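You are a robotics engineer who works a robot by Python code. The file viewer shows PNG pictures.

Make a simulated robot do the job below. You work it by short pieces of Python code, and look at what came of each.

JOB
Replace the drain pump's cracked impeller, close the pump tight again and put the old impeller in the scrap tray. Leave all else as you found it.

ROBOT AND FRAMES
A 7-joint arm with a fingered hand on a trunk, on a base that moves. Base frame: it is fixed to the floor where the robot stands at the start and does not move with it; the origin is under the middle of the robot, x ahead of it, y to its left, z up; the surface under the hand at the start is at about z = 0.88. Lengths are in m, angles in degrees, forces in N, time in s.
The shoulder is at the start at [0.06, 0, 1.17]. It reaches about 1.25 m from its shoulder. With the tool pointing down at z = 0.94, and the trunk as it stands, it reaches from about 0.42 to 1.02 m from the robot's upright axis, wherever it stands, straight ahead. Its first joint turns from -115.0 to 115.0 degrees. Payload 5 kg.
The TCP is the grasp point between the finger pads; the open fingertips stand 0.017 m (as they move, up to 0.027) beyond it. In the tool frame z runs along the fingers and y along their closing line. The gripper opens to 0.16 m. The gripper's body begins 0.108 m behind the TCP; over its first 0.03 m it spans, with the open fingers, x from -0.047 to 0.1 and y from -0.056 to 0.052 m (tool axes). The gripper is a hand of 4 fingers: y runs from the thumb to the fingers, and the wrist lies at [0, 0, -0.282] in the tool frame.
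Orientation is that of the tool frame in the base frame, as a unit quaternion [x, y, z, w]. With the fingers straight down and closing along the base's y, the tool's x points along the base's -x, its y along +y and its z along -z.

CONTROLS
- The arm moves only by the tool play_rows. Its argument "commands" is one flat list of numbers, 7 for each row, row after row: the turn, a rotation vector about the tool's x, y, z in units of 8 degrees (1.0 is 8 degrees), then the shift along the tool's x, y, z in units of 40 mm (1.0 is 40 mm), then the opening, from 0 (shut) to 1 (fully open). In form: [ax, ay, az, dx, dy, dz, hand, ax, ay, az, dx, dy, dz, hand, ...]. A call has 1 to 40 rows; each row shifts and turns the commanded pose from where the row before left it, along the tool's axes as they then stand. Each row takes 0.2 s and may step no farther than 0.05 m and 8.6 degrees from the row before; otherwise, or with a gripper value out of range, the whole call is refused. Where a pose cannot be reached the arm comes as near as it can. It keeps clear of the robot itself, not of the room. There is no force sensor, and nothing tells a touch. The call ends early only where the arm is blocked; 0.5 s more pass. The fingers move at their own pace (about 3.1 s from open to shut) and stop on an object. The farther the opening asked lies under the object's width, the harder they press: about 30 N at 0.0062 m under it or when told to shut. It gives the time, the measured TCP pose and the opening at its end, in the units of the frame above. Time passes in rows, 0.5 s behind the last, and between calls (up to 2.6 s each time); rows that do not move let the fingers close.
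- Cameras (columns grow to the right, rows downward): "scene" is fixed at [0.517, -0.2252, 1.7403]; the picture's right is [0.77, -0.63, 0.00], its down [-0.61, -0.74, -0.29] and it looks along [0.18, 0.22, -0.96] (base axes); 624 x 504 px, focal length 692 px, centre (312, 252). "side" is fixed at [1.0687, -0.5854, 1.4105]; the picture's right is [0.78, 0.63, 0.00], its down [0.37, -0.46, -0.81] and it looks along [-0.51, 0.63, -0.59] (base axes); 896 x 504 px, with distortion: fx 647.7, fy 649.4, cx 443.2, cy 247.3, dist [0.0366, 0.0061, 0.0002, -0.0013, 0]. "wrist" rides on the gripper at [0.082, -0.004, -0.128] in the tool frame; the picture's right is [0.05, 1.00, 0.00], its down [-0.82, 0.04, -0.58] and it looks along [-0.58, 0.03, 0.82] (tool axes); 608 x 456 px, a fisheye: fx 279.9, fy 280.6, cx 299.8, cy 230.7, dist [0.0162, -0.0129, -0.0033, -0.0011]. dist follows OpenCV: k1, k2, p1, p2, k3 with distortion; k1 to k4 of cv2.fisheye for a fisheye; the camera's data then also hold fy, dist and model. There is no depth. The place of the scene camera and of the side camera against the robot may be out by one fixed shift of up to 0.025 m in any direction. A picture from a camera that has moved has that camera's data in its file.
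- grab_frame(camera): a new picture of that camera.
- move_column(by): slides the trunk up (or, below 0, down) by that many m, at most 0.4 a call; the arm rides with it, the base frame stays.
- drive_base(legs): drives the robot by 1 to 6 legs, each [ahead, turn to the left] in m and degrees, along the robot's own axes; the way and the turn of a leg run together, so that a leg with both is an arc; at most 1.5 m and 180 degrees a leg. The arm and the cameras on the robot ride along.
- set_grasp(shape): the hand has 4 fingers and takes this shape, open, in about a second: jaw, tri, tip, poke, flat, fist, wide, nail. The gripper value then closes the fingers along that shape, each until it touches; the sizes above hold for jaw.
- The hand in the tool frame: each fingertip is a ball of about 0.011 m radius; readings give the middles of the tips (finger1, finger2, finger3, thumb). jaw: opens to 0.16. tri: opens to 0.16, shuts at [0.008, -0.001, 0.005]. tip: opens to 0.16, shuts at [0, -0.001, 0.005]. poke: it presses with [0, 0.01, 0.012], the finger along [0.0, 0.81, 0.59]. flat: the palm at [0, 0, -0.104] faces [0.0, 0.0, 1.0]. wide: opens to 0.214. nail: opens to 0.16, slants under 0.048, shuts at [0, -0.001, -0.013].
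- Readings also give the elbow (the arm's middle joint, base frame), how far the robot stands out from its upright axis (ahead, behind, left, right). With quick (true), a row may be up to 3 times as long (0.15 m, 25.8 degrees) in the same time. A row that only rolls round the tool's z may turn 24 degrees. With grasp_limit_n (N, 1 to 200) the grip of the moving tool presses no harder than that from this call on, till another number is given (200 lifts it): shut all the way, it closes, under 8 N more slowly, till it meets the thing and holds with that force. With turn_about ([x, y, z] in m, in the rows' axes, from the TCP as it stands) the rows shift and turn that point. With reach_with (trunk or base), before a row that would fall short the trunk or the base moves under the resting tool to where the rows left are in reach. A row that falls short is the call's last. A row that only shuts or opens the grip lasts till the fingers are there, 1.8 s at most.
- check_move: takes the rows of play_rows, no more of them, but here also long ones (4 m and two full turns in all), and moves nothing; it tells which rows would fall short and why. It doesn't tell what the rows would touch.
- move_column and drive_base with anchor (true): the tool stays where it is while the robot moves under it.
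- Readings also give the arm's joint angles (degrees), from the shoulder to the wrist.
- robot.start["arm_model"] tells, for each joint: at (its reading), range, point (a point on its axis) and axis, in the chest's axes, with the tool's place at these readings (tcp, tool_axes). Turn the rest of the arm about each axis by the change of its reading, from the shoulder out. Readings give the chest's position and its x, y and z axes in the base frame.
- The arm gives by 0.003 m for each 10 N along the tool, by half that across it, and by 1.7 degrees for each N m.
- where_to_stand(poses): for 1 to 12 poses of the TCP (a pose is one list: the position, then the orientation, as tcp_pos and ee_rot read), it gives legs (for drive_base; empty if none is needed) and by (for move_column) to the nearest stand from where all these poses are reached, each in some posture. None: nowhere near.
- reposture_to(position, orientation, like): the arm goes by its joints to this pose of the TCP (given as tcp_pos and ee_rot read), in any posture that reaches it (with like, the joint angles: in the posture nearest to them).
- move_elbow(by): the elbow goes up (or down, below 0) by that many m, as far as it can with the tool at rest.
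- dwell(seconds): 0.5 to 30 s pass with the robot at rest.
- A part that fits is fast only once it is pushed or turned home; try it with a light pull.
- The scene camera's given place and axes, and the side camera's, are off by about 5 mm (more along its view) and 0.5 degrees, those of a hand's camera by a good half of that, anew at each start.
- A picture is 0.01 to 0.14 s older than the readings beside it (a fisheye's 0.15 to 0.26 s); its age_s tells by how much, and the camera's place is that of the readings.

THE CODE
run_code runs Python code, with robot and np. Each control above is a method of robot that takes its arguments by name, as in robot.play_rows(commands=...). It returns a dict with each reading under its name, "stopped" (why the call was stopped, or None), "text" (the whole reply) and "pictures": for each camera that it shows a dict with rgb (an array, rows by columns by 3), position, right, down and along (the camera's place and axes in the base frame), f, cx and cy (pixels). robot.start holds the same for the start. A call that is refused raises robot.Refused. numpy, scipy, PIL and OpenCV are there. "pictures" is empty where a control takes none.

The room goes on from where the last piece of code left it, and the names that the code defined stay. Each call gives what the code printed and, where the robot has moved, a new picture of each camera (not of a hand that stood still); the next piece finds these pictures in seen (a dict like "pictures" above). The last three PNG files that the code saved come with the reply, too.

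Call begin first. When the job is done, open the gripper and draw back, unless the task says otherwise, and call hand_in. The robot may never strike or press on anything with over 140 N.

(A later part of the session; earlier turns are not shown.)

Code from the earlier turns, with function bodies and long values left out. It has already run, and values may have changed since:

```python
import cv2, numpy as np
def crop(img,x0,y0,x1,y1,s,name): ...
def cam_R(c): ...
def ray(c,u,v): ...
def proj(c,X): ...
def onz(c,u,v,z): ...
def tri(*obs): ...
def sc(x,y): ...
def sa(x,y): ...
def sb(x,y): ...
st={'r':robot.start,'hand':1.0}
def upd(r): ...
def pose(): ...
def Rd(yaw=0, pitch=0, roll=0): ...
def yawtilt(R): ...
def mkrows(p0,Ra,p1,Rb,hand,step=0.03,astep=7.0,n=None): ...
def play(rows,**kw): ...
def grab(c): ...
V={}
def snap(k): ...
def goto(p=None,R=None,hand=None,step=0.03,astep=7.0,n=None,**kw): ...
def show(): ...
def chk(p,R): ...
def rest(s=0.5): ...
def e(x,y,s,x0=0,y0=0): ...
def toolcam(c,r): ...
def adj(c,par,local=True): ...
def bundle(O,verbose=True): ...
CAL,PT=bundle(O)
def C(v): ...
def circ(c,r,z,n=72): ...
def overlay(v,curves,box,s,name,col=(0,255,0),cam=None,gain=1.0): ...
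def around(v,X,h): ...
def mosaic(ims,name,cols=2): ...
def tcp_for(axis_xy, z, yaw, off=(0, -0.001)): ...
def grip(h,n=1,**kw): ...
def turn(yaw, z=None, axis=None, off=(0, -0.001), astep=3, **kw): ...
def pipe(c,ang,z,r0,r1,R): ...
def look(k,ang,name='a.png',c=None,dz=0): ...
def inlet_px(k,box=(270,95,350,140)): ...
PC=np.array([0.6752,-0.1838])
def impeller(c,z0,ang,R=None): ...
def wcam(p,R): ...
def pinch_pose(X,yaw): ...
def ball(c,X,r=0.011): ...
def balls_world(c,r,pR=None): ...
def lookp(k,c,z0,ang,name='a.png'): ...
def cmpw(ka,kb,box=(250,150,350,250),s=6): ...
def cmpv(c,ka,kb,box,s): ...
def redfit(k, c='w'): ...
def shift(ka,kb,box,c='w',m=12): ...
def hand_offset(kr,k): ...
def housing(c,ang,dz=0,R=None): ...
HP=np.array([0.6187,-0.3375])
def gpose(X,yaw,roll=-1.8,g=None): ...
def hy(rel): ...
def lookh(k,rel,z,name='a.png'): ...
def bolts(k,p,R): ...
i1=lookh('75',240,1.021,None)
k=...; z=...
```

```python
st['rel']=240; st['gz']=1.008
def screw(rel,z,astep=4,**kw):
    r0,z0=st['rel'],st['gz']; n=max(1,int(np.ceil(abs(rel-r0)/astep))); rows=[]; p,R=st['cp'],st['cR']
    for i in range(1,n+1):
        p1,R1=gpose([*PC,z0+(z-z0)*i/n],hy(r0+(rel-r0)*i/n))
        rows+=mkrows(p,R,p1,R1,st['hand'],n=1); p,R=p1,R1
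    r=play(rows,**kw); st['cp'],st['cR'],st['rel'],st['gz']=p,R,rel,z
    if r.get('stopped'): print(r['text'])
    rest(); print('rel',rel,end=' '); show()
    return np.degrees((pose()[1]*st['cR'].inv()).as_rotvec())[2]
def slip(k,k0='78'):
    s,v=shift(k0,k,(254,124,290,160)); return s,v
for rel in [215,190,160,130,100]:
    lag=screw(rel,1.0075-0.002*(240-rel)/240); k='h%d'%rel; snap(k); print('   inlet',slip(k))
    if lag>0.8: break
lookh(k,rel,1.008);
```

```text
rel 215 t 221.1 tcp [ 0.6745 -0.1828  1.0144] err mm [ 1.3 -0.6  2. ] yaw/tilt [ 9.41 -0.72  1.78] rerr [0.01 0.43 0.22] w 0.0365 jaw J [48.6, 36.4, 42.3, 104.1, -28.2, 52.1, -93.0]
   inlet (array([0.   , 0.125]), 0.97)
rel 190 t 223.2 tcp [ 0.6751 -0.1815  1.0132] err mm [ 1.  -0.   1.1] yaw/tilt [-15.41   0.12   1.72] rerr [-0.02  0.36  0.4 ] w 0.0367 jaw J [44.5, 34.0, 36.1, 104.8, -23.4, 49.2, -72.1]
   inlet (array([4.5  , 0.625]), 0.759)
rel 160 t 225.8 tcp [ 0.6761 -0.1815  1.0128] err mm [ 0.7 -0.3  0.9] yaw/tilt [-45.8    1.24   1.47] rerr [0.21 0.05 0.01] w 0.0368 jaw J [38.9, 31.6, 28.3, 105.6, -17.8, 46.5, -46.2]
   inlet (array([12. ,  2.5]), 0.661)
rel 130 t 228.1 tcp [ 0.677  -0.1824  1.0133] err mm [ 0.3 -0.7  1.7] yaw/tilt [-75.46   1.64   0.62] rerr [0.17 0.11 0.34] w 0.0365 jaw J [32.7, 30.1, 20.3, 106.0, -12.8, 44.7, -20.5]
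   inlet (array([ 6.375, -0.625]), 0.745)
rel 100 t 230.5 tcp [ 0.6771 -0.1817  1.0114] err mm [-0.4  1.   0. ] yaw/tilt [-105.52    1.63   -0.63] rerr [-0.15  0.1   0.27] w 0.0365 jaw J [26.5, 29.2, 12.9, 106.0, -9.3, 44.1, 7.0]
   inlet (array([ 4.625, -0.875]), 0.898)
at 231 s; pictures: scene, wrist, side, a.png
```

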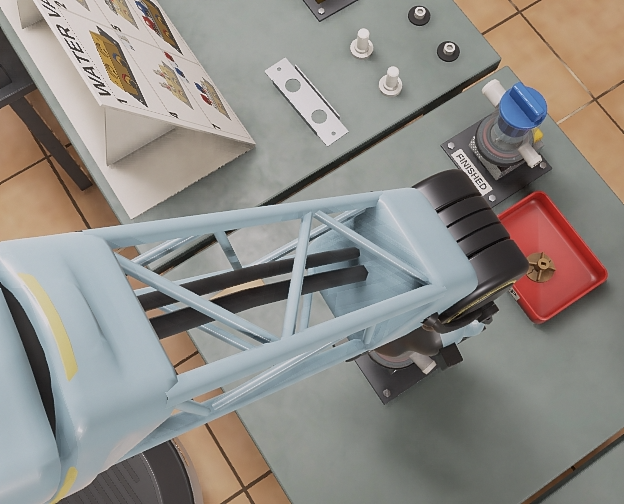

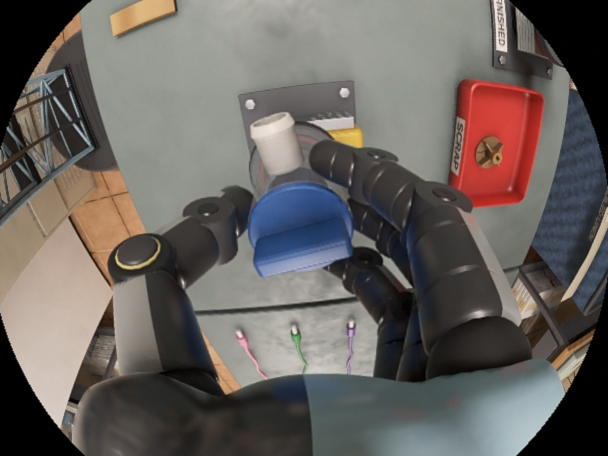

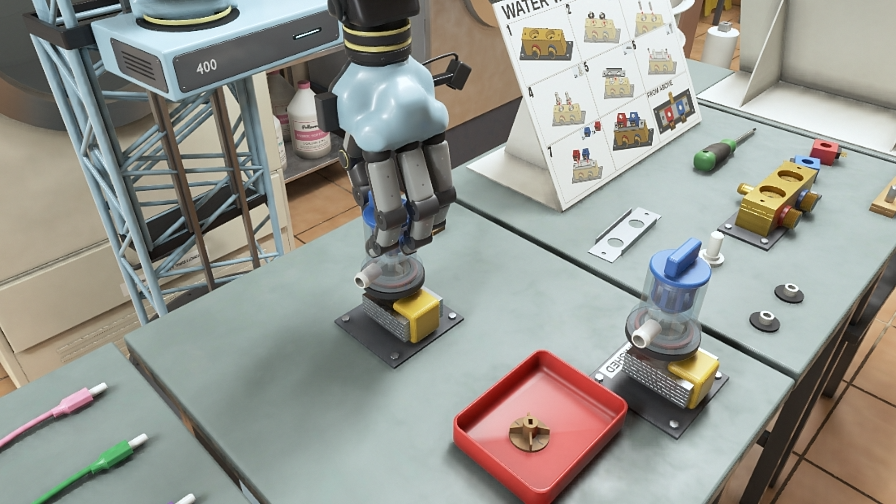

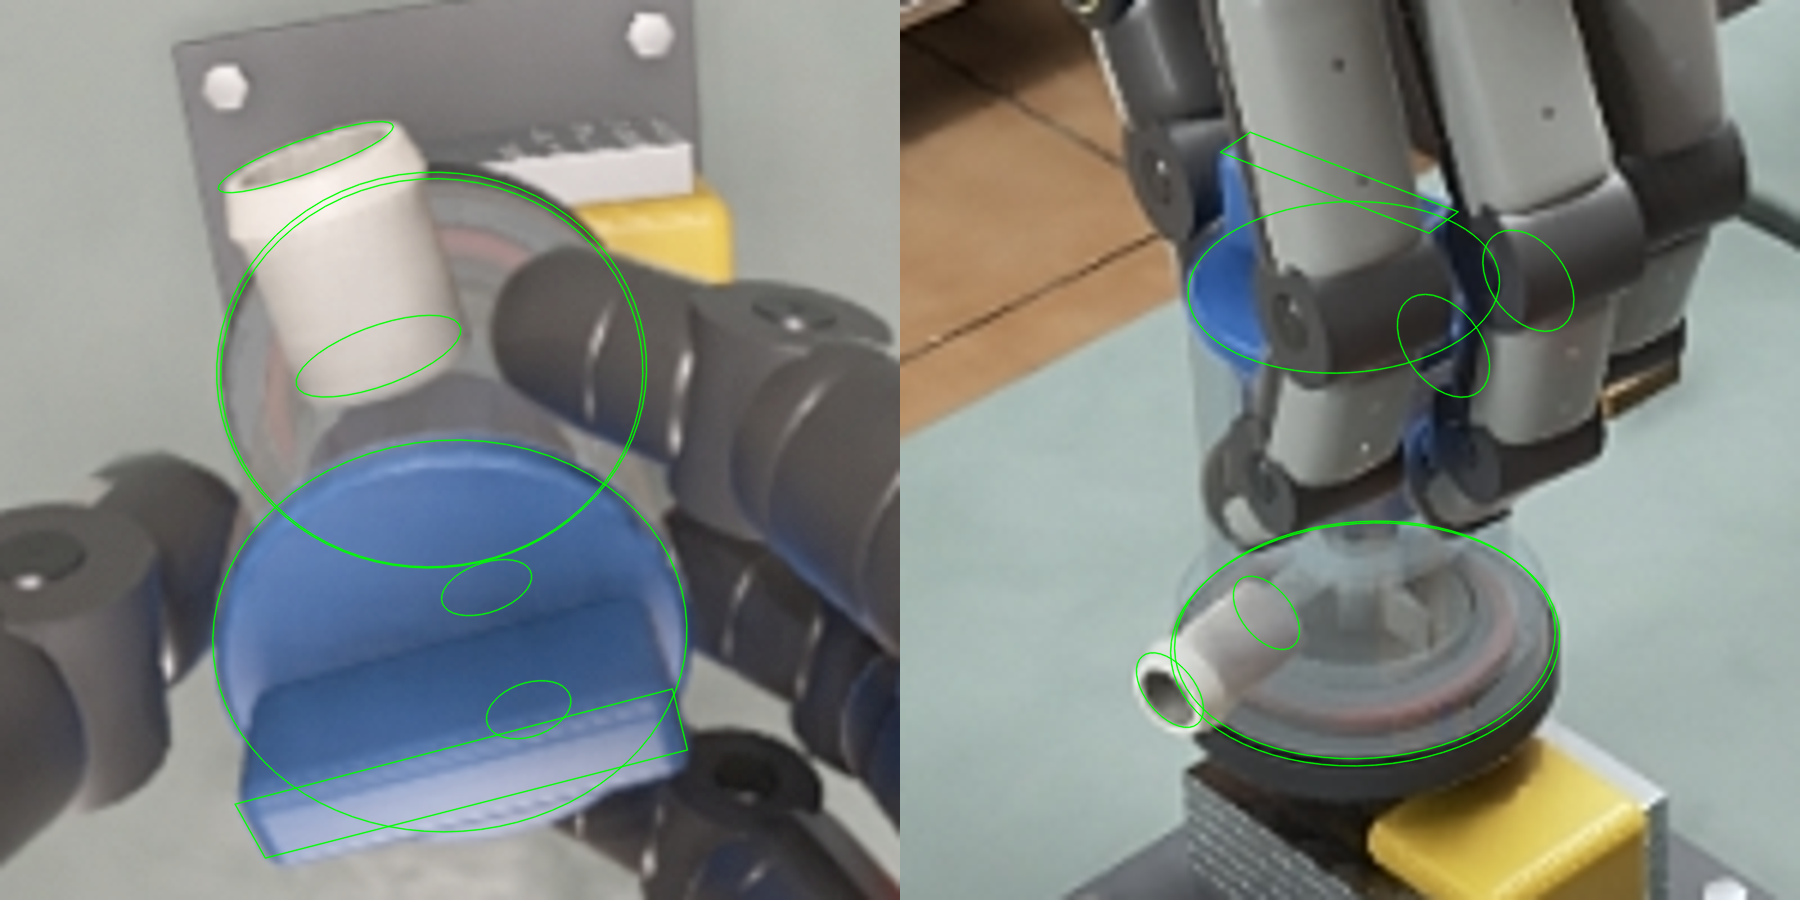

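```python
ims=[];lags=[]
for rel in [85,70,58,46,36,26,16,6]:
    lag=screw(rel,1.0075-0.003*(240-rel)/240,astep=3); k='h%d'%rel; snap(k); lags.append(lag)
    cw=wcam(*gpose([*PC,1.008],hy(rel)))
    ims.append(overlay('w'+k,housing(PC,-5.8+rel,0),(225,100,375,290),3,None,cam=cw,gain=1.3))
    if lag>0.75: break
mosaic(ims,'b.png',4)
lookh(k,rel,1.008);
```

```text
rel 85 t 232.3 tcp [ 0.6773 -0.1822  1.0111] err mm [-0.4  1.1  0.5] yaw/tilt [-120.51    1.63   -0.78] rerr [ 0.13 -0.08  0.29] w 0.0365 jaw J [23.5, 29.0, 9.0, 106.0, -6.8, 43.7, 19.8]
rel 70 t 234.1 tcp [ 0.6776 -0.1828  1.0118] err mm [-0.2  1.2  1.4] yaw/tilt [-135.59    1.09   -1.16] rerr [0.12 0.17 0.21] w 0.0366 jaw J [20.0, 28.9, 4.9, 105.8, -4.6, 44.0, 33.1]
rel 58 t 235.9 tcp [ 0.6776 -0.1832  1.0115] err mm [-0.1  1.3  1.2] yaw/tilt [-147.95    0.88   -1.42] rerr [ 0.11  0.07 -0.15] w 0.0366 jaw J [17.4, 29.0, 1.7, 105.7, -2.6, 44.1, 43.8]
rel 46 t 237.4 tcp [ 0.6774 -0.1846  1.0111] err mm [-0.1  0.4  1. ] yaw/tilt [-159.61    0.74   -1.5 ] rerr [ 0.19 -0.11  0.2 ] w 0.0368 jaw J [14.9, 29.1, -1.5, 105.5, -0.9, 44.3, 54.0]
rel 36 t 239.0 tcp [ 0.6773 -0.1846  1.011 ] err mm [0.1 0.8 1. ] yaw/tilt [-167.82    0.18   -1.71] rerr [0.05 0.2  1.97] w 0.037 jaw J [14.5, 29.2, -1.9, 105.2, -0.9, 44.9, 62.4]
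at 239 s; pictures: scene, wrist, side, b.png, a.png
```

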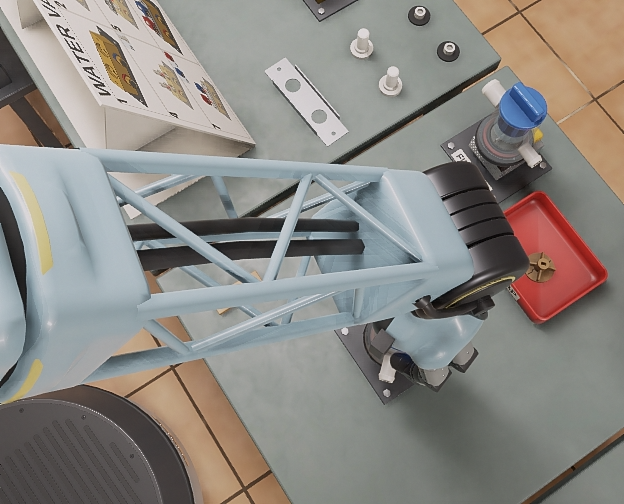

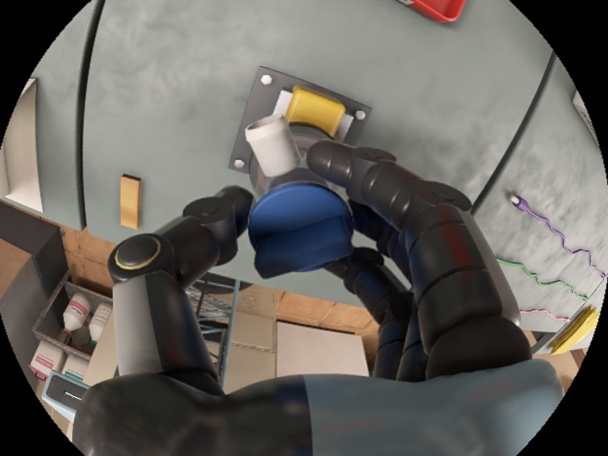

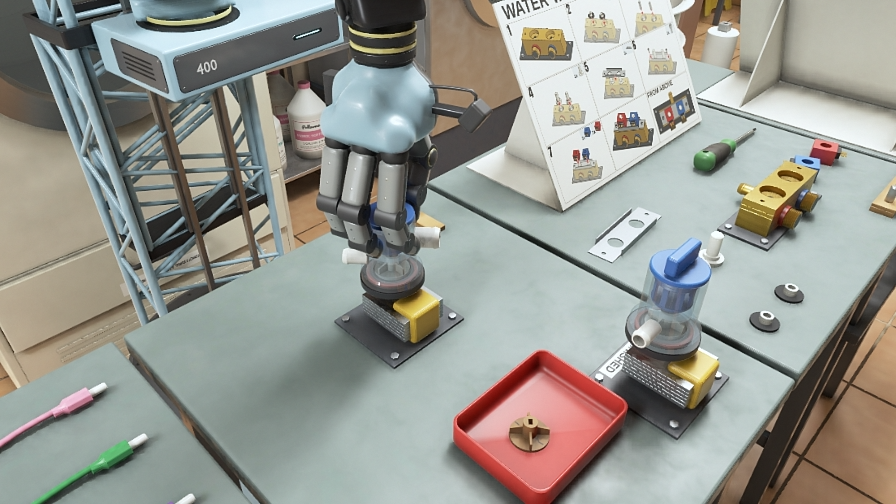

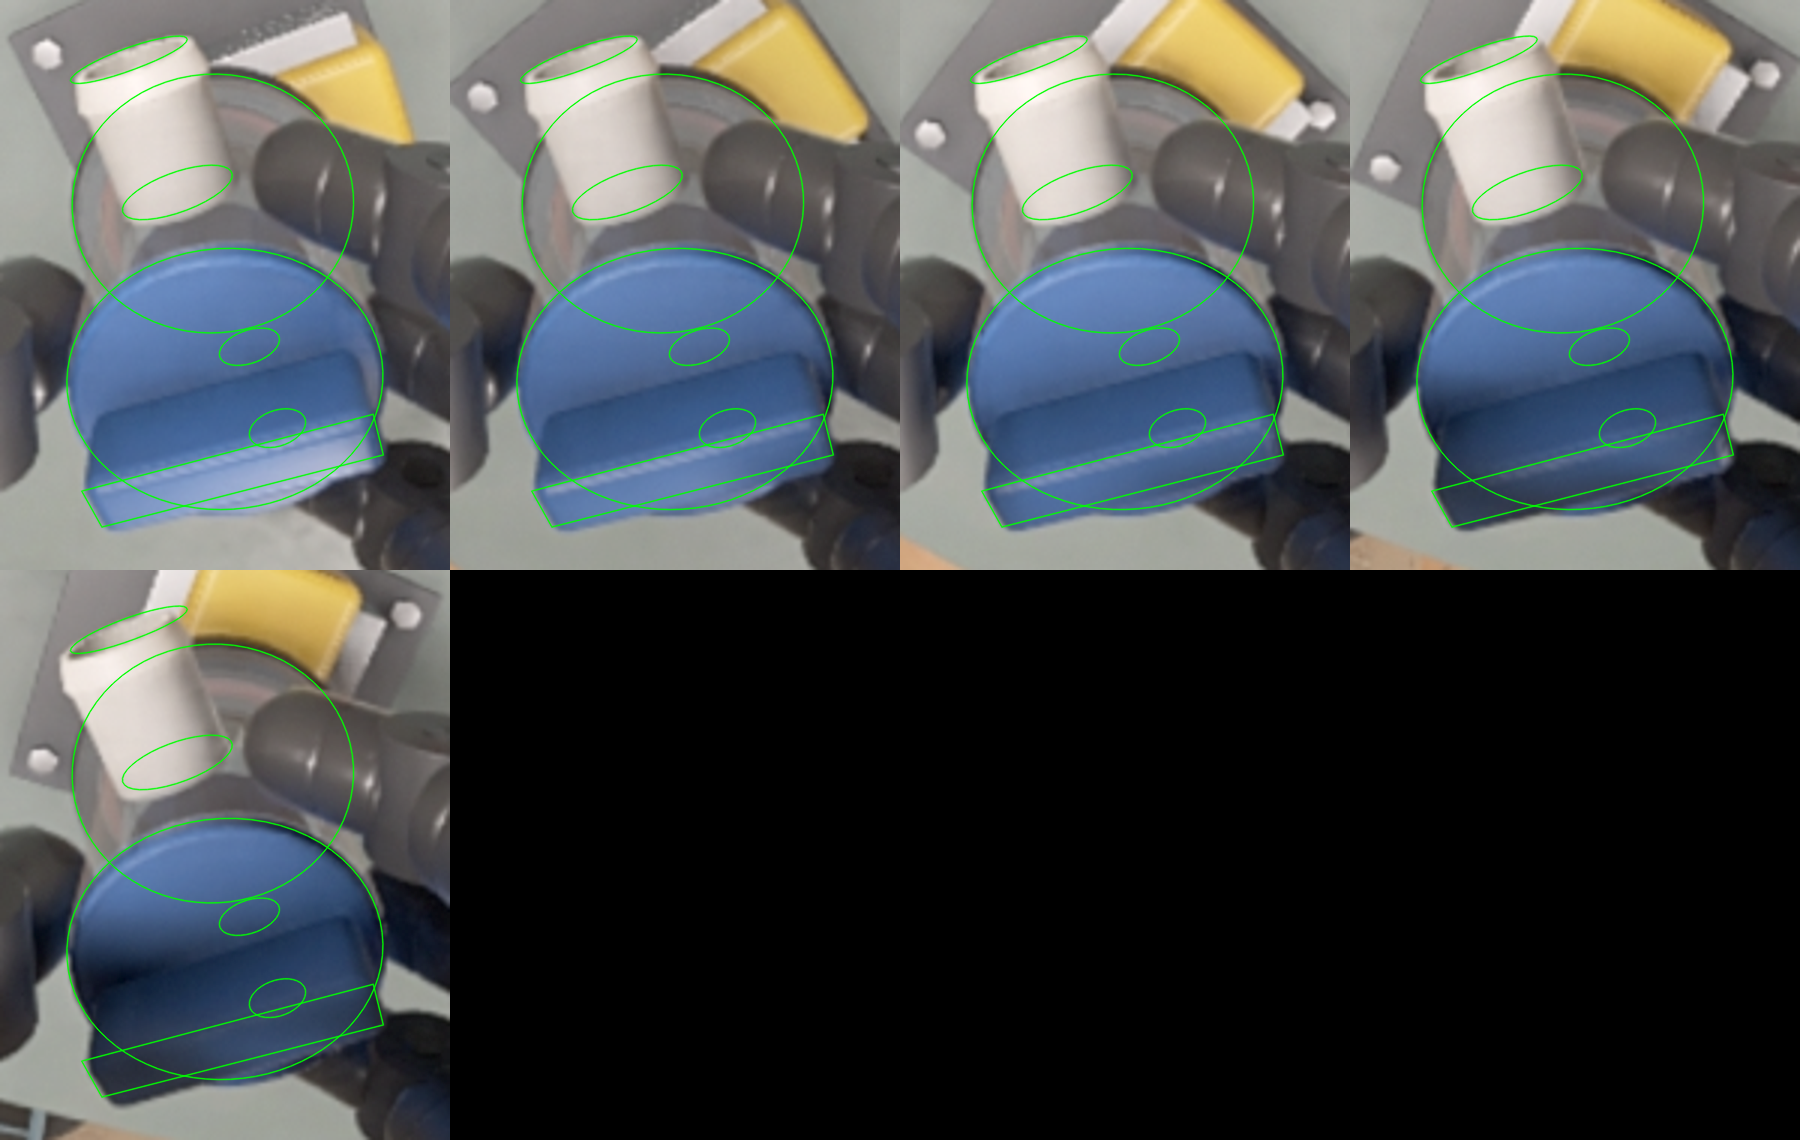

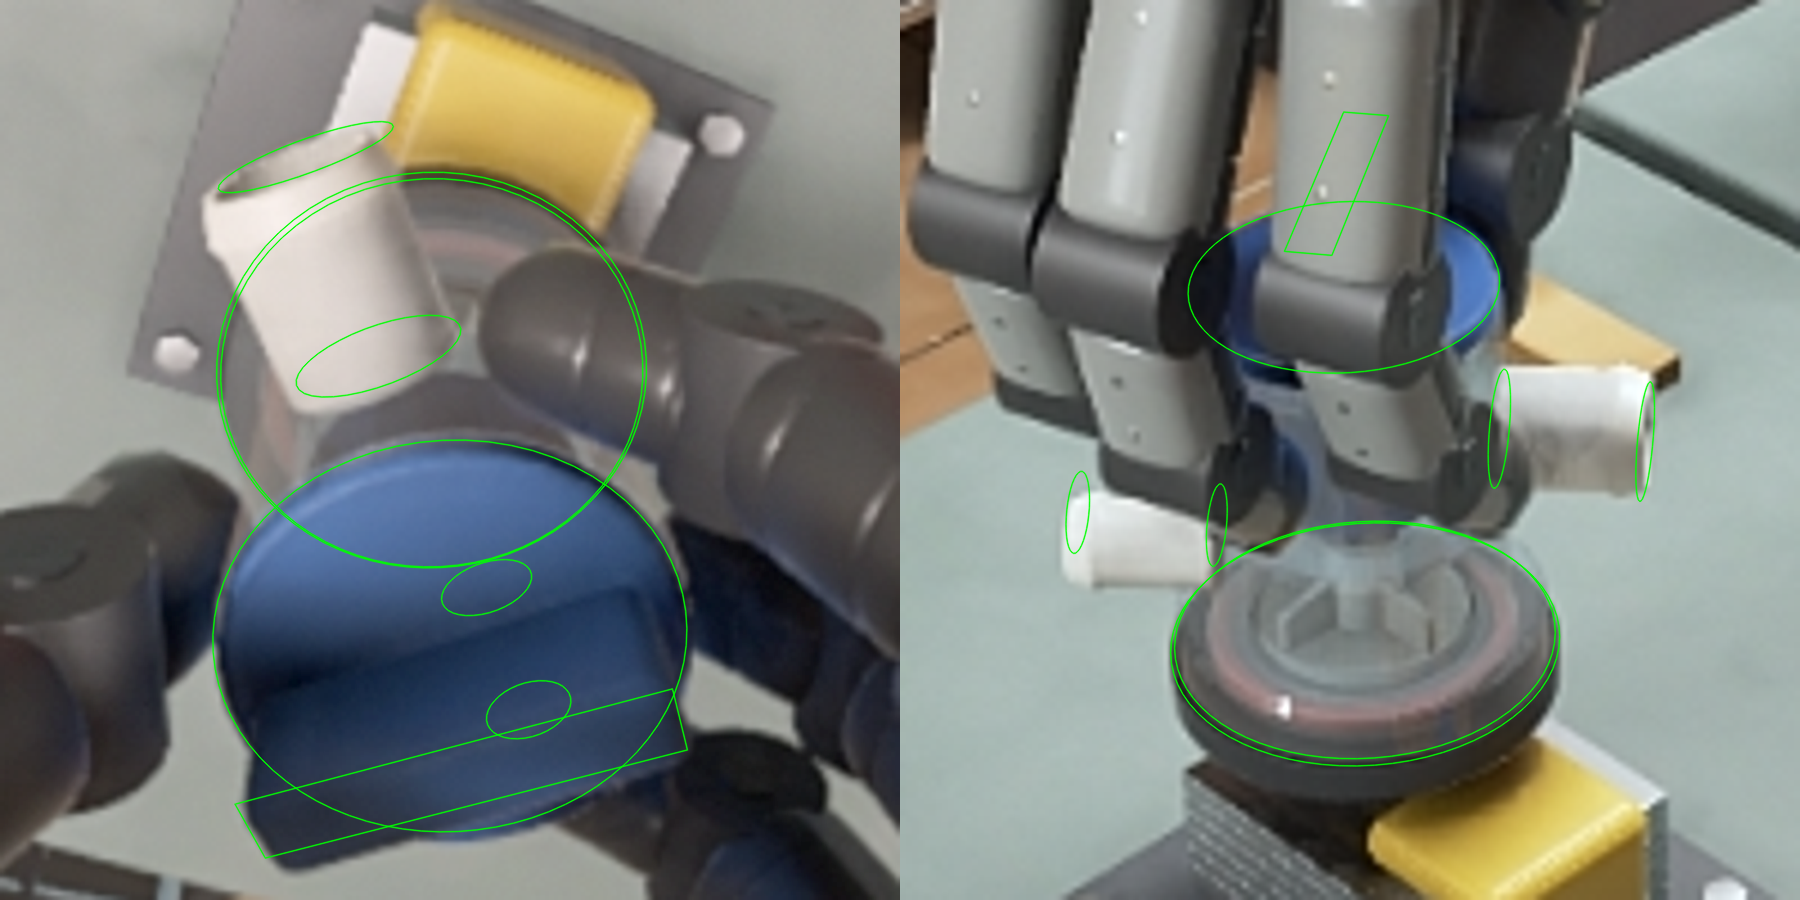

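```python
for rel,z in [(42,1.0058),(48,1.006),(54,1.0062),(64,1.0065),(76,1.0068)]:
    screw(rel,z,astep=2); snap('u%d'%rel)
print(st['r']['fingertips'])
screw(150,1.0085,astep=5); screw(215,1.0105,astep=5); snap('u215')
for rel in [228,238,250]:
    screw(rel,1.012,astep=3); snap('u%d'%rel)
screw(250,1.017); snap('u251')
lookh('u251',250,1.017);
```

```text
rel 42 t 240.3 tcp [ 0.6772 -0.1845  1.0112] err mm [-0.2  0.7  0.3] yaw/tilt [-164.26    0.46   -1.67] rerr [ 0.06  0.03 -0.46] w 0.0366 jaw J [15.2, 29.1, -1.0, 105.3, -1.4, 44.7, 59.2]
rel 48 t 241.8 tcp [ 0.6773 -0.1842  1.0115] err mm [-0.2  0.8  0.4] yaw/tilt [-157.74    0.67   -1.62] rerr [0.05 0.01 0.06] w 0.0366 jaw J [16.4, 28.9, 0.5, 105.6, -2.3, 44.4, 53.4]
rel 54 t 243.2 tcp [ 0.6769 -0.1836  1.0114] err mm [-0.7  1.1  0.1] yaw/tilt [-151.62    0.73   -1.47] rerr [0.11 0.13 0.18] w 0.0366 jaw J [17.5, 28.9, 1.9, 105.5, -3.1, 44.4, 48.0]
rel 64 t 244.9 tcp [ 0.6769 -0.1833  1.0115] err mm [-0.8  1.  -0.1] yaw/tilt [-141.82    0.85   -1.4 ] rerr [ 0.01  0.26 -0.03] w 0.0366 jaw J [19.3, 28.9, 4.2, 105.7, -4.5, 44.2, 39.3]
rel 76 t 247.0 tcp [ 0.6773 -0.1829  1.0121] err mm [-0.5  0.8  0.2] yaw/tilt [-129.94    1.09   -1.26] rerr [-0.1   0.29 -0.15] w 0.0366 jaw J [21.7, 28.9, 7.1, 105.8, -6.0, 44.2, 28.6]
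[[0.0298, 0.0125, 0.0064], [0.0002, 0.0328, 0.0047], [-0.0297, 0.0171, 0.005], [0.0, -0.0372, 0.0048]]
rel 150 t 251.0 tcp [ 0.6762 -0.1824  1.0144] err mm [ 0.3 -1.1  0.8] yaw/tilt [-55.79   1.4    0.68] rerr [-0.33  0.09  0.  ] w 0.0356 jaw J [37.0, 30.9, 26.1, 105.8, -16.8, 45.9, -36.9]
rel 215 t 254.4 tcp [ 0.6741 -0.1834  1.0154] err mm [ 0.9 -1.2 -0.2] yaw/tilt [ 9.29 -0.49  1.8 ] rerr [0.02 0.2  0.09] w 0.0355 jaw J [48.0, 35.6, 41.3, 104.4, -27.2, 51.4, -93.7]
rel 228 t 256.2 tcp [ 0.6738 -0.1837  1.0158] err mm [ 0.9 -1.1 -1.3] yaw/tilt [22.03 -1.05  1.78] rerr [ 0.11  0.37 -0.16] w 0.0355 jaw J [50.2, 37.1, 44.8, 104.1, -30.2, 53.1, -104.0]
rel 238 t 257.8 tcp [ 0.6747 -0.1831  1.0163] err mm [ 2.  -0.  -0.8] yaw/tilt [32.05 -1.09  1.71] rerr [ 0.19  0.13 -0.15] w 0.0357 jaw J [51.5, 38.1, 46.9, 104.0, -32.0, 54.0, -112.7]
rel 250 t 259.5 tcp [ 0.6743 -0.1823  1.0205] err mm [1.7 1.3 3.4] yaw/tilt [44.3  -1.43  1.4 ] rerr [0.11 0.18 0.11] w 0.0358 jaw J [53.0, 38.9, 49.6, 103.7, -34.1, 55.6, -123.0]
rel 250 t 260.6 tcp [ 0.6718 -0.1816  1.0249] err mm [-0.8  2.   2.8] yaw/tilt [44.3  -1.5   1.25] rerr [-0.04  0.24  0.11] w 0.0358 jaw J [53.3, 38.6, 49.9, 103.7, -33.8, 55.9, -123.2]
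at 261 s; pictures: scene, wrist, side, a.png
```

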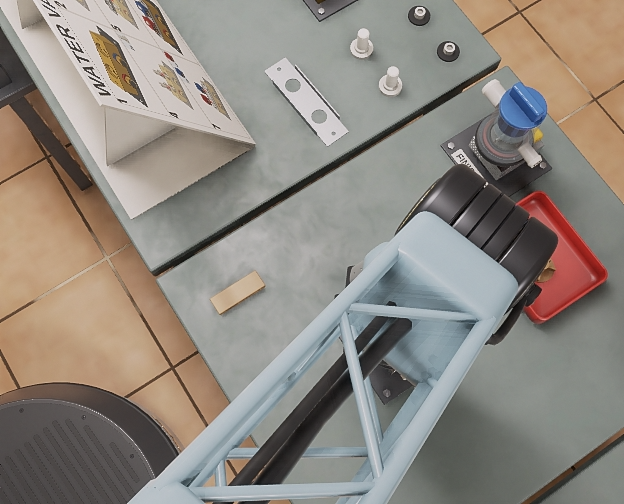

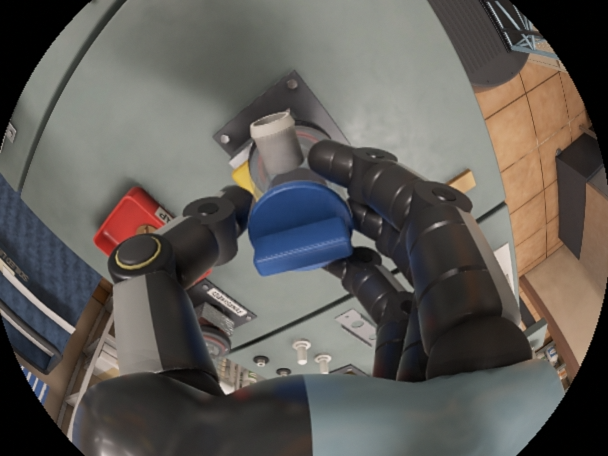

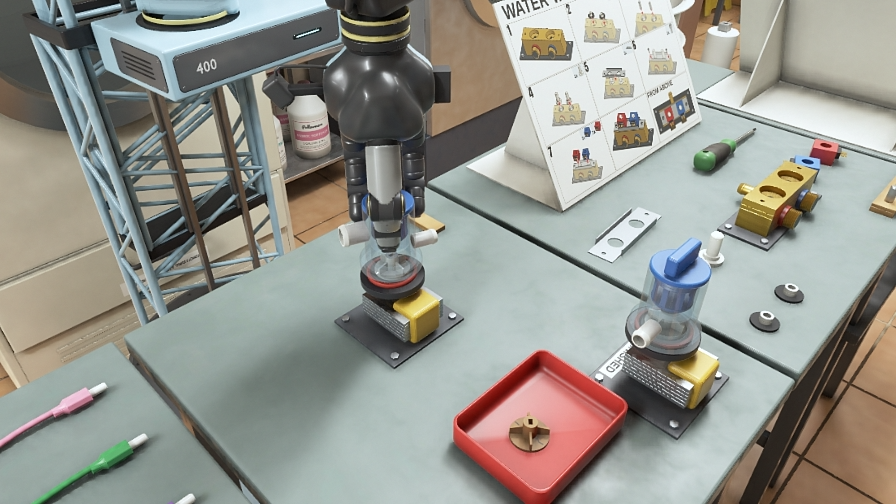

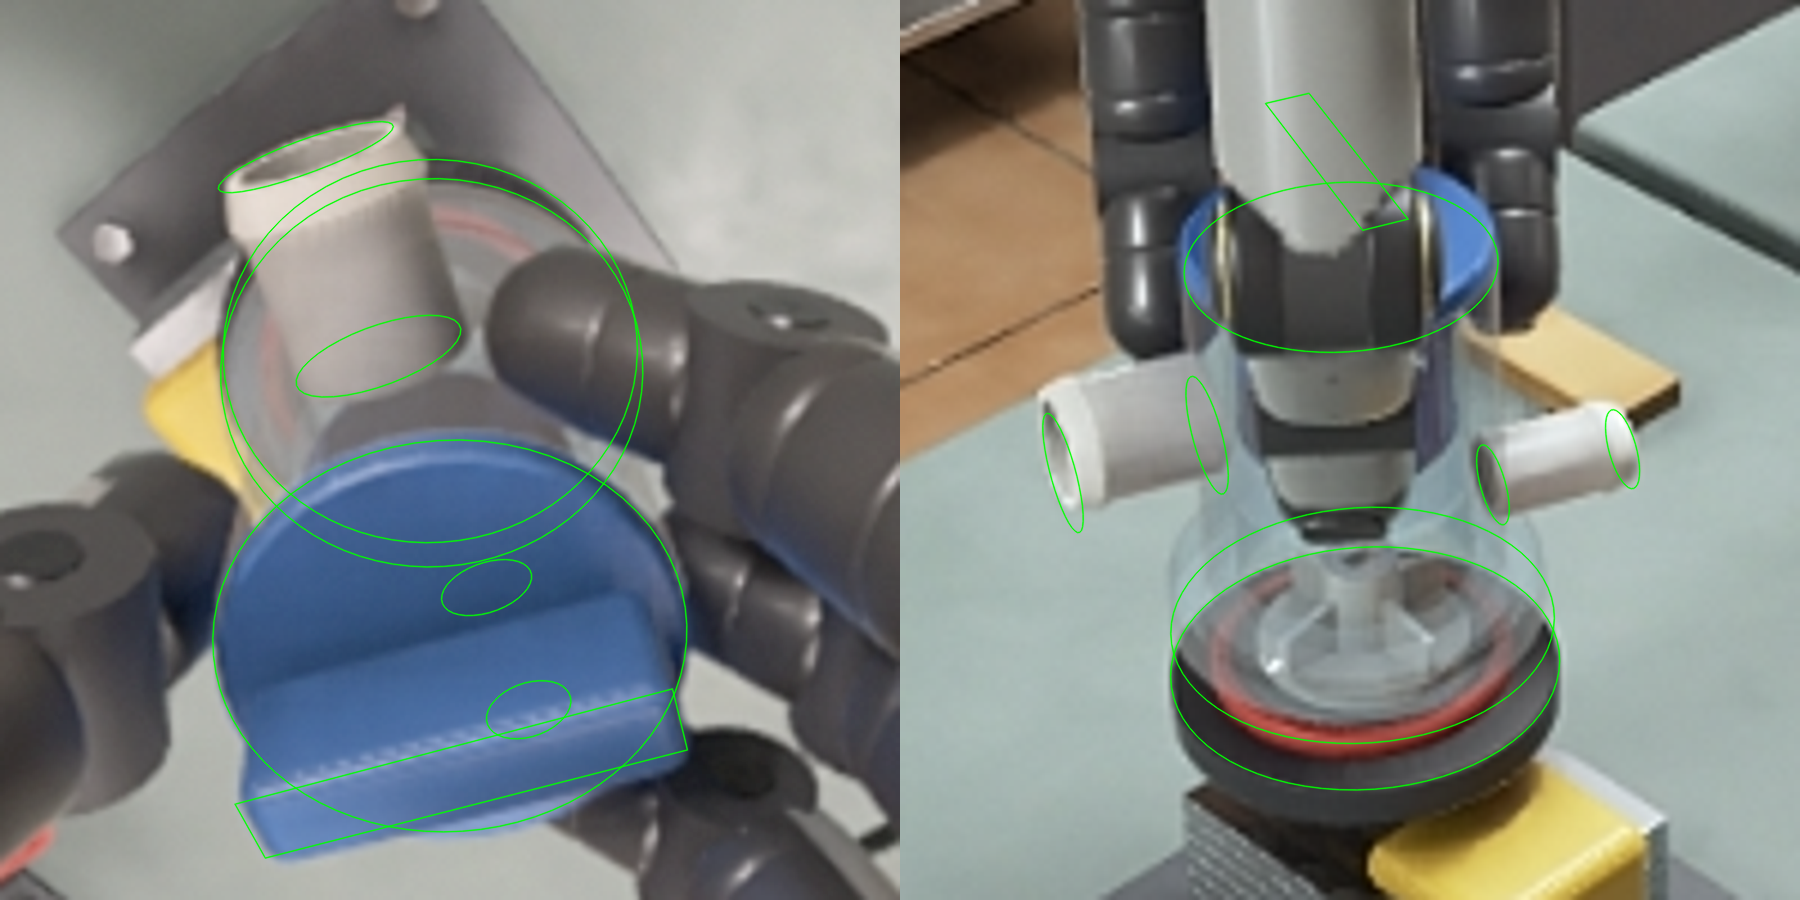

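```python
def glint(k):
    im=np.asarray(V['d'+k]['rgb']).astype(float).min(2)[270:290,373:386]
    w=np.clip(im-175,0,None); yy,xx=np.mgrid[270:290,373:386]
    return np.round([(w*xx).sum()/max(w.sum(),1),(w*yy).sum()/max(w.sum(),1),w.sum()],2)
for k in ['0','1','7','10','11','12','13','14','15','16','17','18','26','27','28','29','30','76','78','h215','h190','h85','h70','h58','h46','h36','u42','u48','u54','u64','u76','u215','u228','u238','u250']: print(k,glint(k))
ims=[overlay('w'+k,[],(275,100,355,180),3.75,None) for k in ['10','11','12','13','14','17']]+[overlay('w'+k,[],(235,100,315,180),3.75,None) for k in ['h46','h36','u42','u48','u54','u76']]
for im in ims:
    im[:,::30]=im[:,::30]//2
mosaic(ims,'b.png',6)
```

```text
0 [378.66 283.12 284.  ]
1 [378.66 283.12 286.  ]
7 [378.66 283.14 288.  ]
10 [378.66 283.13 286.  ]
11 [378.82 282.93 460.  ]
12 [378.48 282.93 360.  ]
13 [378.53 282.81 403.  ]
14 [378.52 282.79 408.  ]
15 [378.56 282.59 373.  ]
16 [378.51 282.43 341.  ]
17 [378.47 282.2  379.  ]
18 [378.47 282.23 374.  ]
26 [378.5  281.45 435.  ]
27 [378.   279.17 206.  ]
28 [377.69 279.58 193.  ]
29 [378.5  280.04 454.  ]
30 [378.7  279.91 527.  ]
76 [378.28 279.64 225.  ]
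78 [378.41 281.18 394.  ]
h215 [378.54 281.57 403.  ]
h190 [378.54 281.79 347.  ]
h85 [378.53 282.83 393.  ]
h70 [378.77 282.92 461.  ]
h58 [378.8  283.21 370.  ]
h46 [378.81 283.24 366.  ]
h36 [378.67 283.32 308.  ]
u42 [378.66 283.31 310.  ]
u48 [378.97 283.11 429.  ]
u54 [378.67 283.15 278.  ]
u64 [378.53 283.04 369.  ]
u76 [378.48 282.93 356.  ]
u215 [378.46 281.35 351.  ]
u228 [378.49 281.04 447.  ]
u238 [378.34 281.15 349.  ]
u250 [378.06 275.96 136.  ]
at 261 s; pictures: b.png
```

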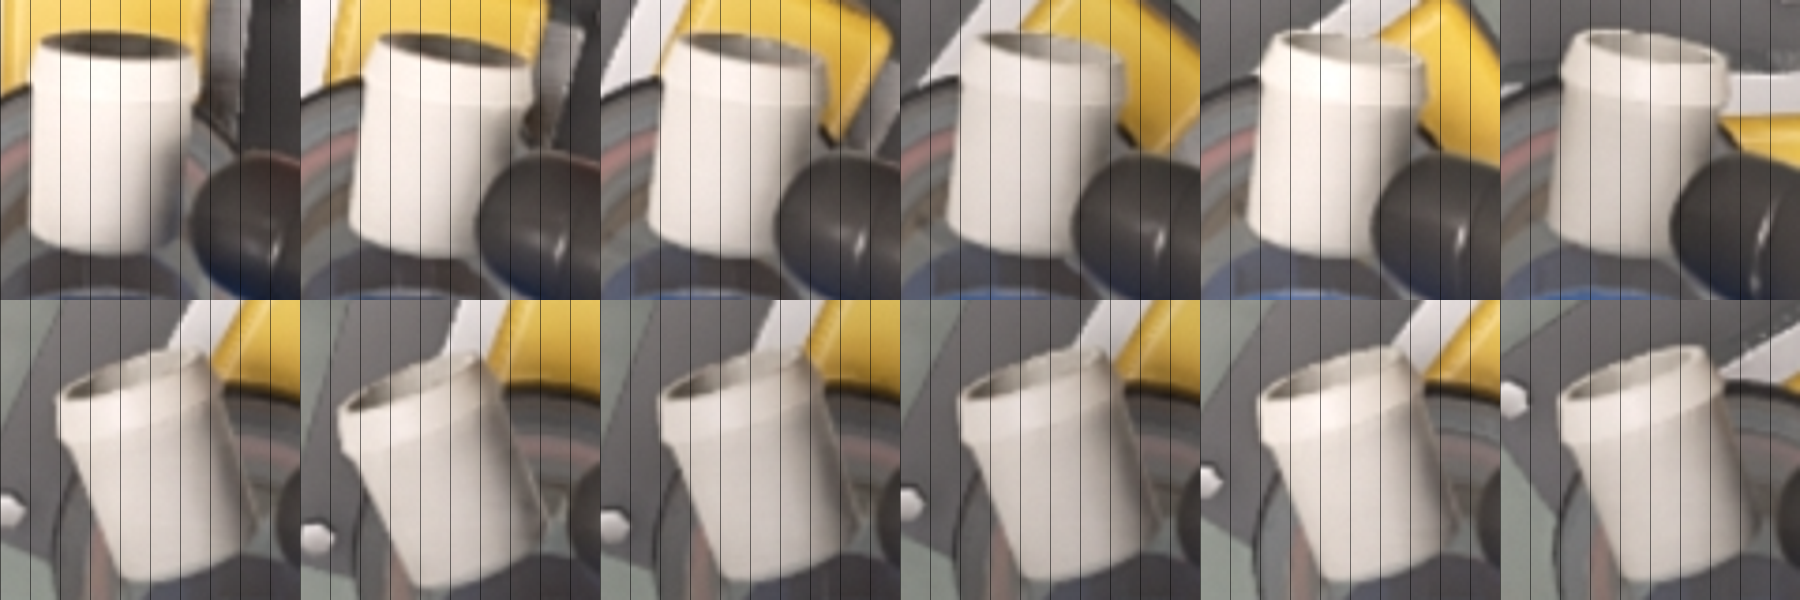

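```python
screw(199,1.017,astep=4); snap('v0')
for z in [1.013,1.0105,1.008]:
    st['gz']=z; goto(*gpose([*PC,z],hy(199)),step=0.0015); rest(); show()
snap('v1'); print(glint('v1'))
for rel in [175,140,100,60,30,18]:
    lag=screw(rel,1.0075-0.003*(199-rel)/199,astep=4); k='v%d'%rel; snap(k); print('   glint',glint(k))
    if lag>0.8: break
lookh(k,rel,1.008);
```

```text
rel 199 t 264.2 tcp [ 0.6747 -0.1814  1.0248] err mm [1.  0.3 2.7] yaw/tilt [-6.42  0.2   1.6 ] rerr [-0.19 -0.    0.38] w 0.0364 jaw J [46.0, 33.5, 38.4, 104.7, -24.2, 50.7, -80.1]
t 265.6 tcp [ 0.6743 -0.1805  1.0208] err mm [0.6 1.2 2.7] yaw/tilt [-6.31  0.2   1.6 ] rerr [-0.19 -0.    0.49] w 0.0364 jaw J [45.9, 33.8, 38.2, 104.8, -24.4, 50.3, -80.1]
t 266.8 tcp [ 0.6736 -0.1813  1.019 ] err mm [-0.1  0.4  3.4] yaw/tilt [-6.31  0.2   1.6 ] rerr [-0.19 -0.    0.49] w 0.0364 jaw J [45.8, 33.9, 38.1, 105.0, -24.5, 50.0, -79.9]
t 268.0 tcp [ 0.6734 -0.1819  1.0156] err mm [-0.3 -0.2  2.5] yaw/tilt [-6.42  0.31  1.47] rerr [-0.31 -0.11  0.37] w 0.0365 jaw J [45.7, 34.0, 37.9, 105.2, -24.8, 49.6, -79.7]
[378.28 279.36 222.  ]
rel 175 t 270.0 tcp [ 0.6755 -0.183   1.0151] err mm [ 0.8 -1.7  2.9] yaw/tilt [-30.85   1.07   1.72] rerr [ 0.18 -0.15 -0.05] w 0.0359 jaw J [41.6, 32.3, 31.9, 105.4, -19.9, 47.5, -59.5]
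   glint [378.   281.07 216.  ]
rel 140 t 272.6 tcp [ 0.6768 -0.1815  1.0154] err mm [ 0.5 -0.   3.7] yaw/tilt [-65.82   1.61   0.59] rerr [-0.14  0.03 -0.02] w 0.0367 jaw J [35.0, 30.4, 23.4, 106.0, -15.0, 45.3, -28.2]
   glint [ 383.16  280.68 1893.  ]
rel 100 t 275.4 tcp [ 0.6774 -0.1821  1.0133] err mm [-0.1  0.6  2.2] yaw/tilt [-105.85    1.9    -0.43] rerr [ 0.06 -0.17 -0.05] w 0.0361 jaw J [26.4, 28.9, 12.6, 106.3, -8.8, 43.7, 6.7]
   glint [0. 0. 0.]
rel 60 t 278.2 tcp [ 0.6771 -0.183   1.013 ] err mm [-0.6  1.5  2.5] yaw/tilt [-146.03    1.08   -1.59] rerr [-0.09 -0.08 -0.23] w 0.0361 jaw J [18.5, 28.8, 3.3, 105.8, -4.2, 44.0, 43.3]
   glint [378.64 282.76 429.  ]
rel 30 t 280.6 tcp [ 0.6773 -0.1834  1.0131] err mm [0.3 2.2 3.1] yaw/tilt [-175.87    0.07   -2.06] rerr [-0.27  0.06 -0.07] w 0.0361 jaw J [12.2, 29.2, -4.6, 105.2, 0.5, 45.0, 69.3]
   glint [378.49 282.94 354.  ]
rel 18 t 281.9 tcp [ 0.6772 -0.1836  1.0131] err mm [0.6 2.4 3.3] yaw/tilt [172.32  -0.37  -2.04] rerr [-0.26  0.13  0.12] w 0.0354 jaw J [9.8, 29.5, -7.6, 104.8, 2.5, 45.7, 79.4]
   glint [378.55 283.12 344.  ]
at 282 s; pictures: scene, wrist, side, a.png
```

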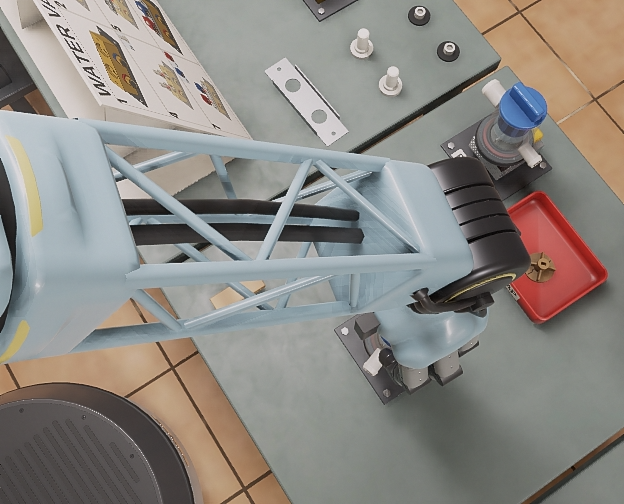

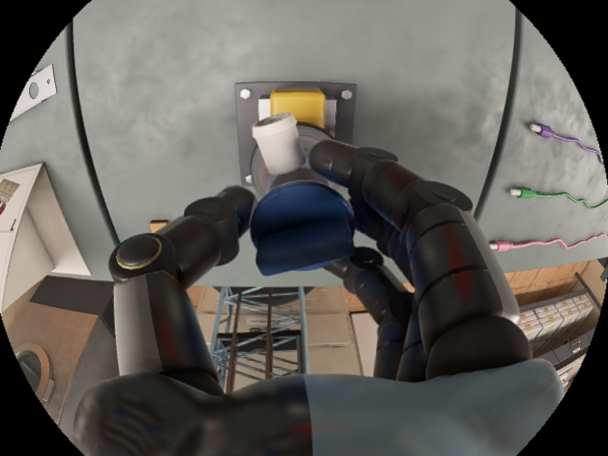

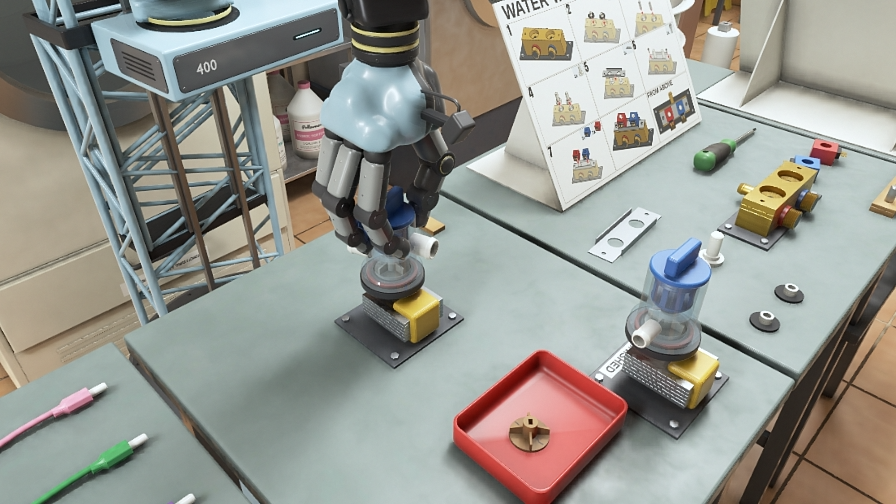

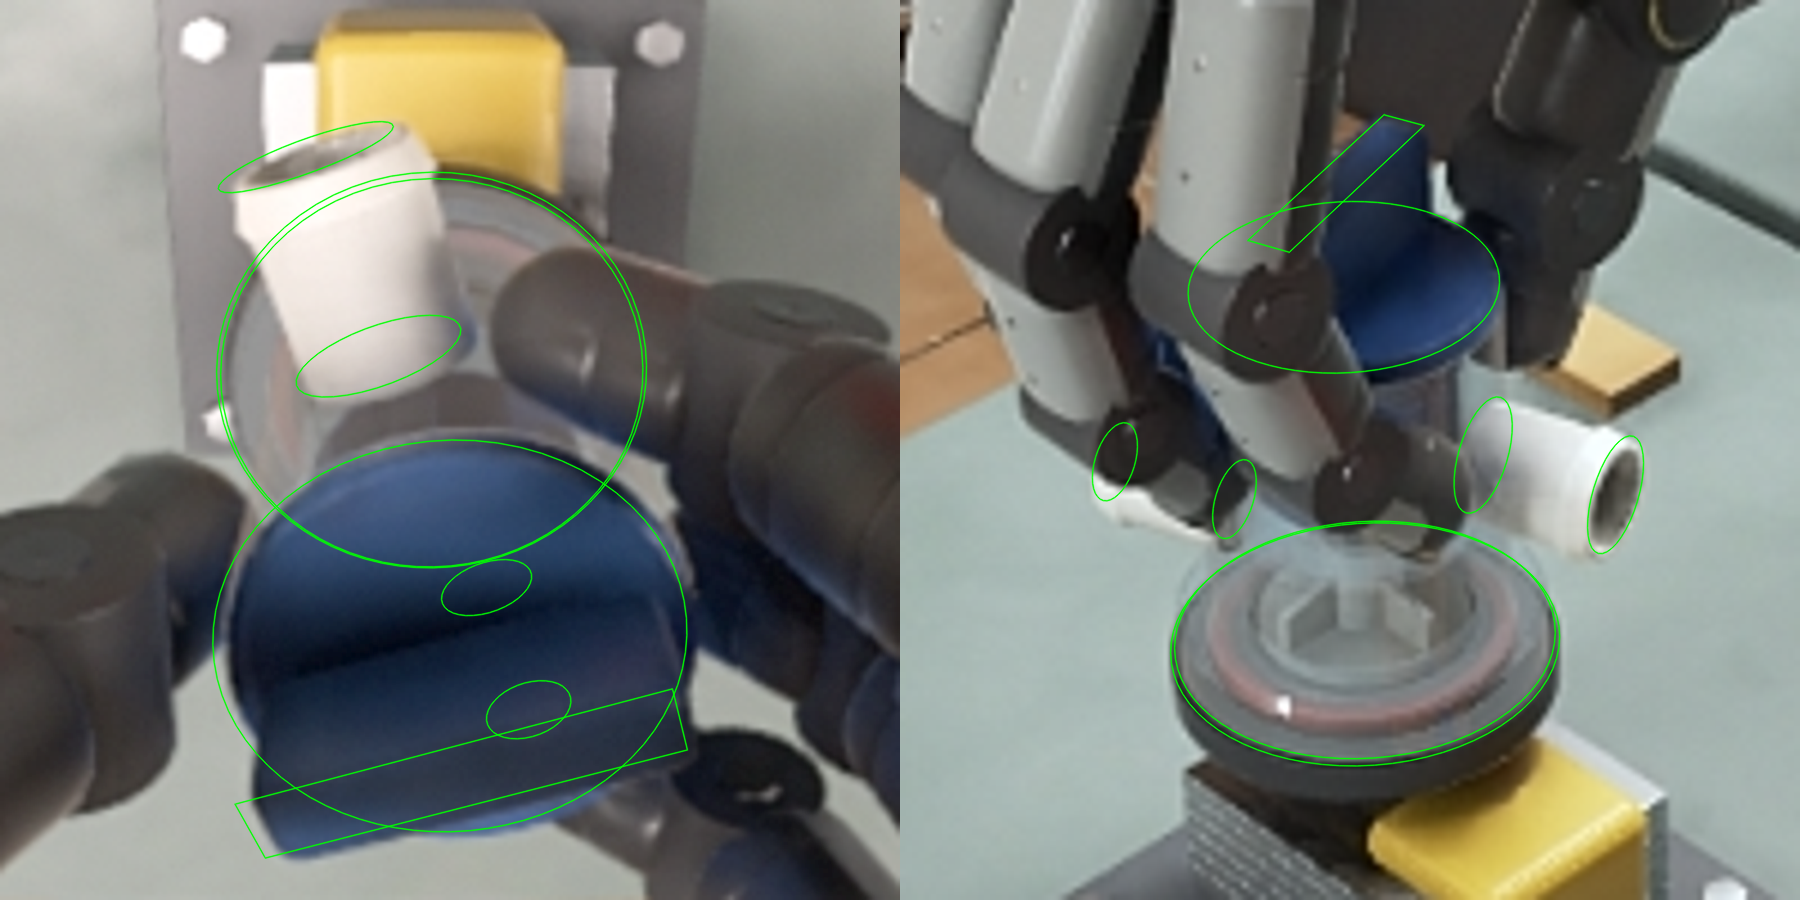

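```python
for rel in [10,4,0,-4,-8,-12,-16,-20]:
    lag=screw(rel,1.0045,astep=2); k='v%d'%rel; snap(k); print('   glint',glint(k))
    if lag>1.2: break
lookh(k,rel,1.008);
```

```text
rel 10 t 283.5 tcp [ 0.6771 -0.184   1.0129] err mm [0.8 2.1 3.3] yaw/tilt [164.37  -0.64  -2.11] rerr [-0.38  0.15  0.17] w 0.0356 jaw J [8.1, 29.8, -9.8, 104.6, 3.7, 46.0, 86.5]
   glint [378.55 283.24 376.  ]
rel 4 t 284.8 tcp [ 0.677  -0.1846  1.0125] err mm [0.9 1.6 2.9] yaw/tilt [158.1   -0.86  -2.05] rerr [-0.38  0.19 -0.1 ] w 0.0356 jaw J [6.9, 29.9, -11.4, 104.5, 4.8, 46.3, 91.7]
   glint [378.88 283.11 476.  ]
rel 0 t 285.9 tcp [ 0.6768 -0.1848  1.0124] err mm [0.9 1.5 2.8] yaw/tilt [154.23  -0.82  -2.04] rerr [-0.42  0.04  0.04] w 0.0356 jaw J [6.2, 30.0, -12.3, 104.5, 5.5, 46.5, 95.0]
   glint [378.56 283.26 366.  ]
rel -4 t 287.0 tcp [ 0.6769 -0.1848  1.0123] err mm [1.2 1.5 2.7] yaw/tilt [151.29  -0.82  -1.8 ] rerr [-0.22 -0.05  1.09] w 0.0357 jaw J [5.8, 30.1, -13.0, 104.4, 6.2, 46.6, 97.4]
   glint [378.57 283.26 359.  ]
rel -8 t 288.2 tcp [ 0.6769 -0.1851  1.0124] err mm [1.4 1.3 2.8] yaw/tilt [148.31  -1.05  -1.61] rerr [-0.07  0.11  2.11] w 0.0357 jaw J [5.4, 30.2, -13.7, 104.3, 6.9, 46.9, 99.7]
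   glint [378.56 283.27 366.  ]
at 288 s; pictures: scene, wrist, side, a.png
```

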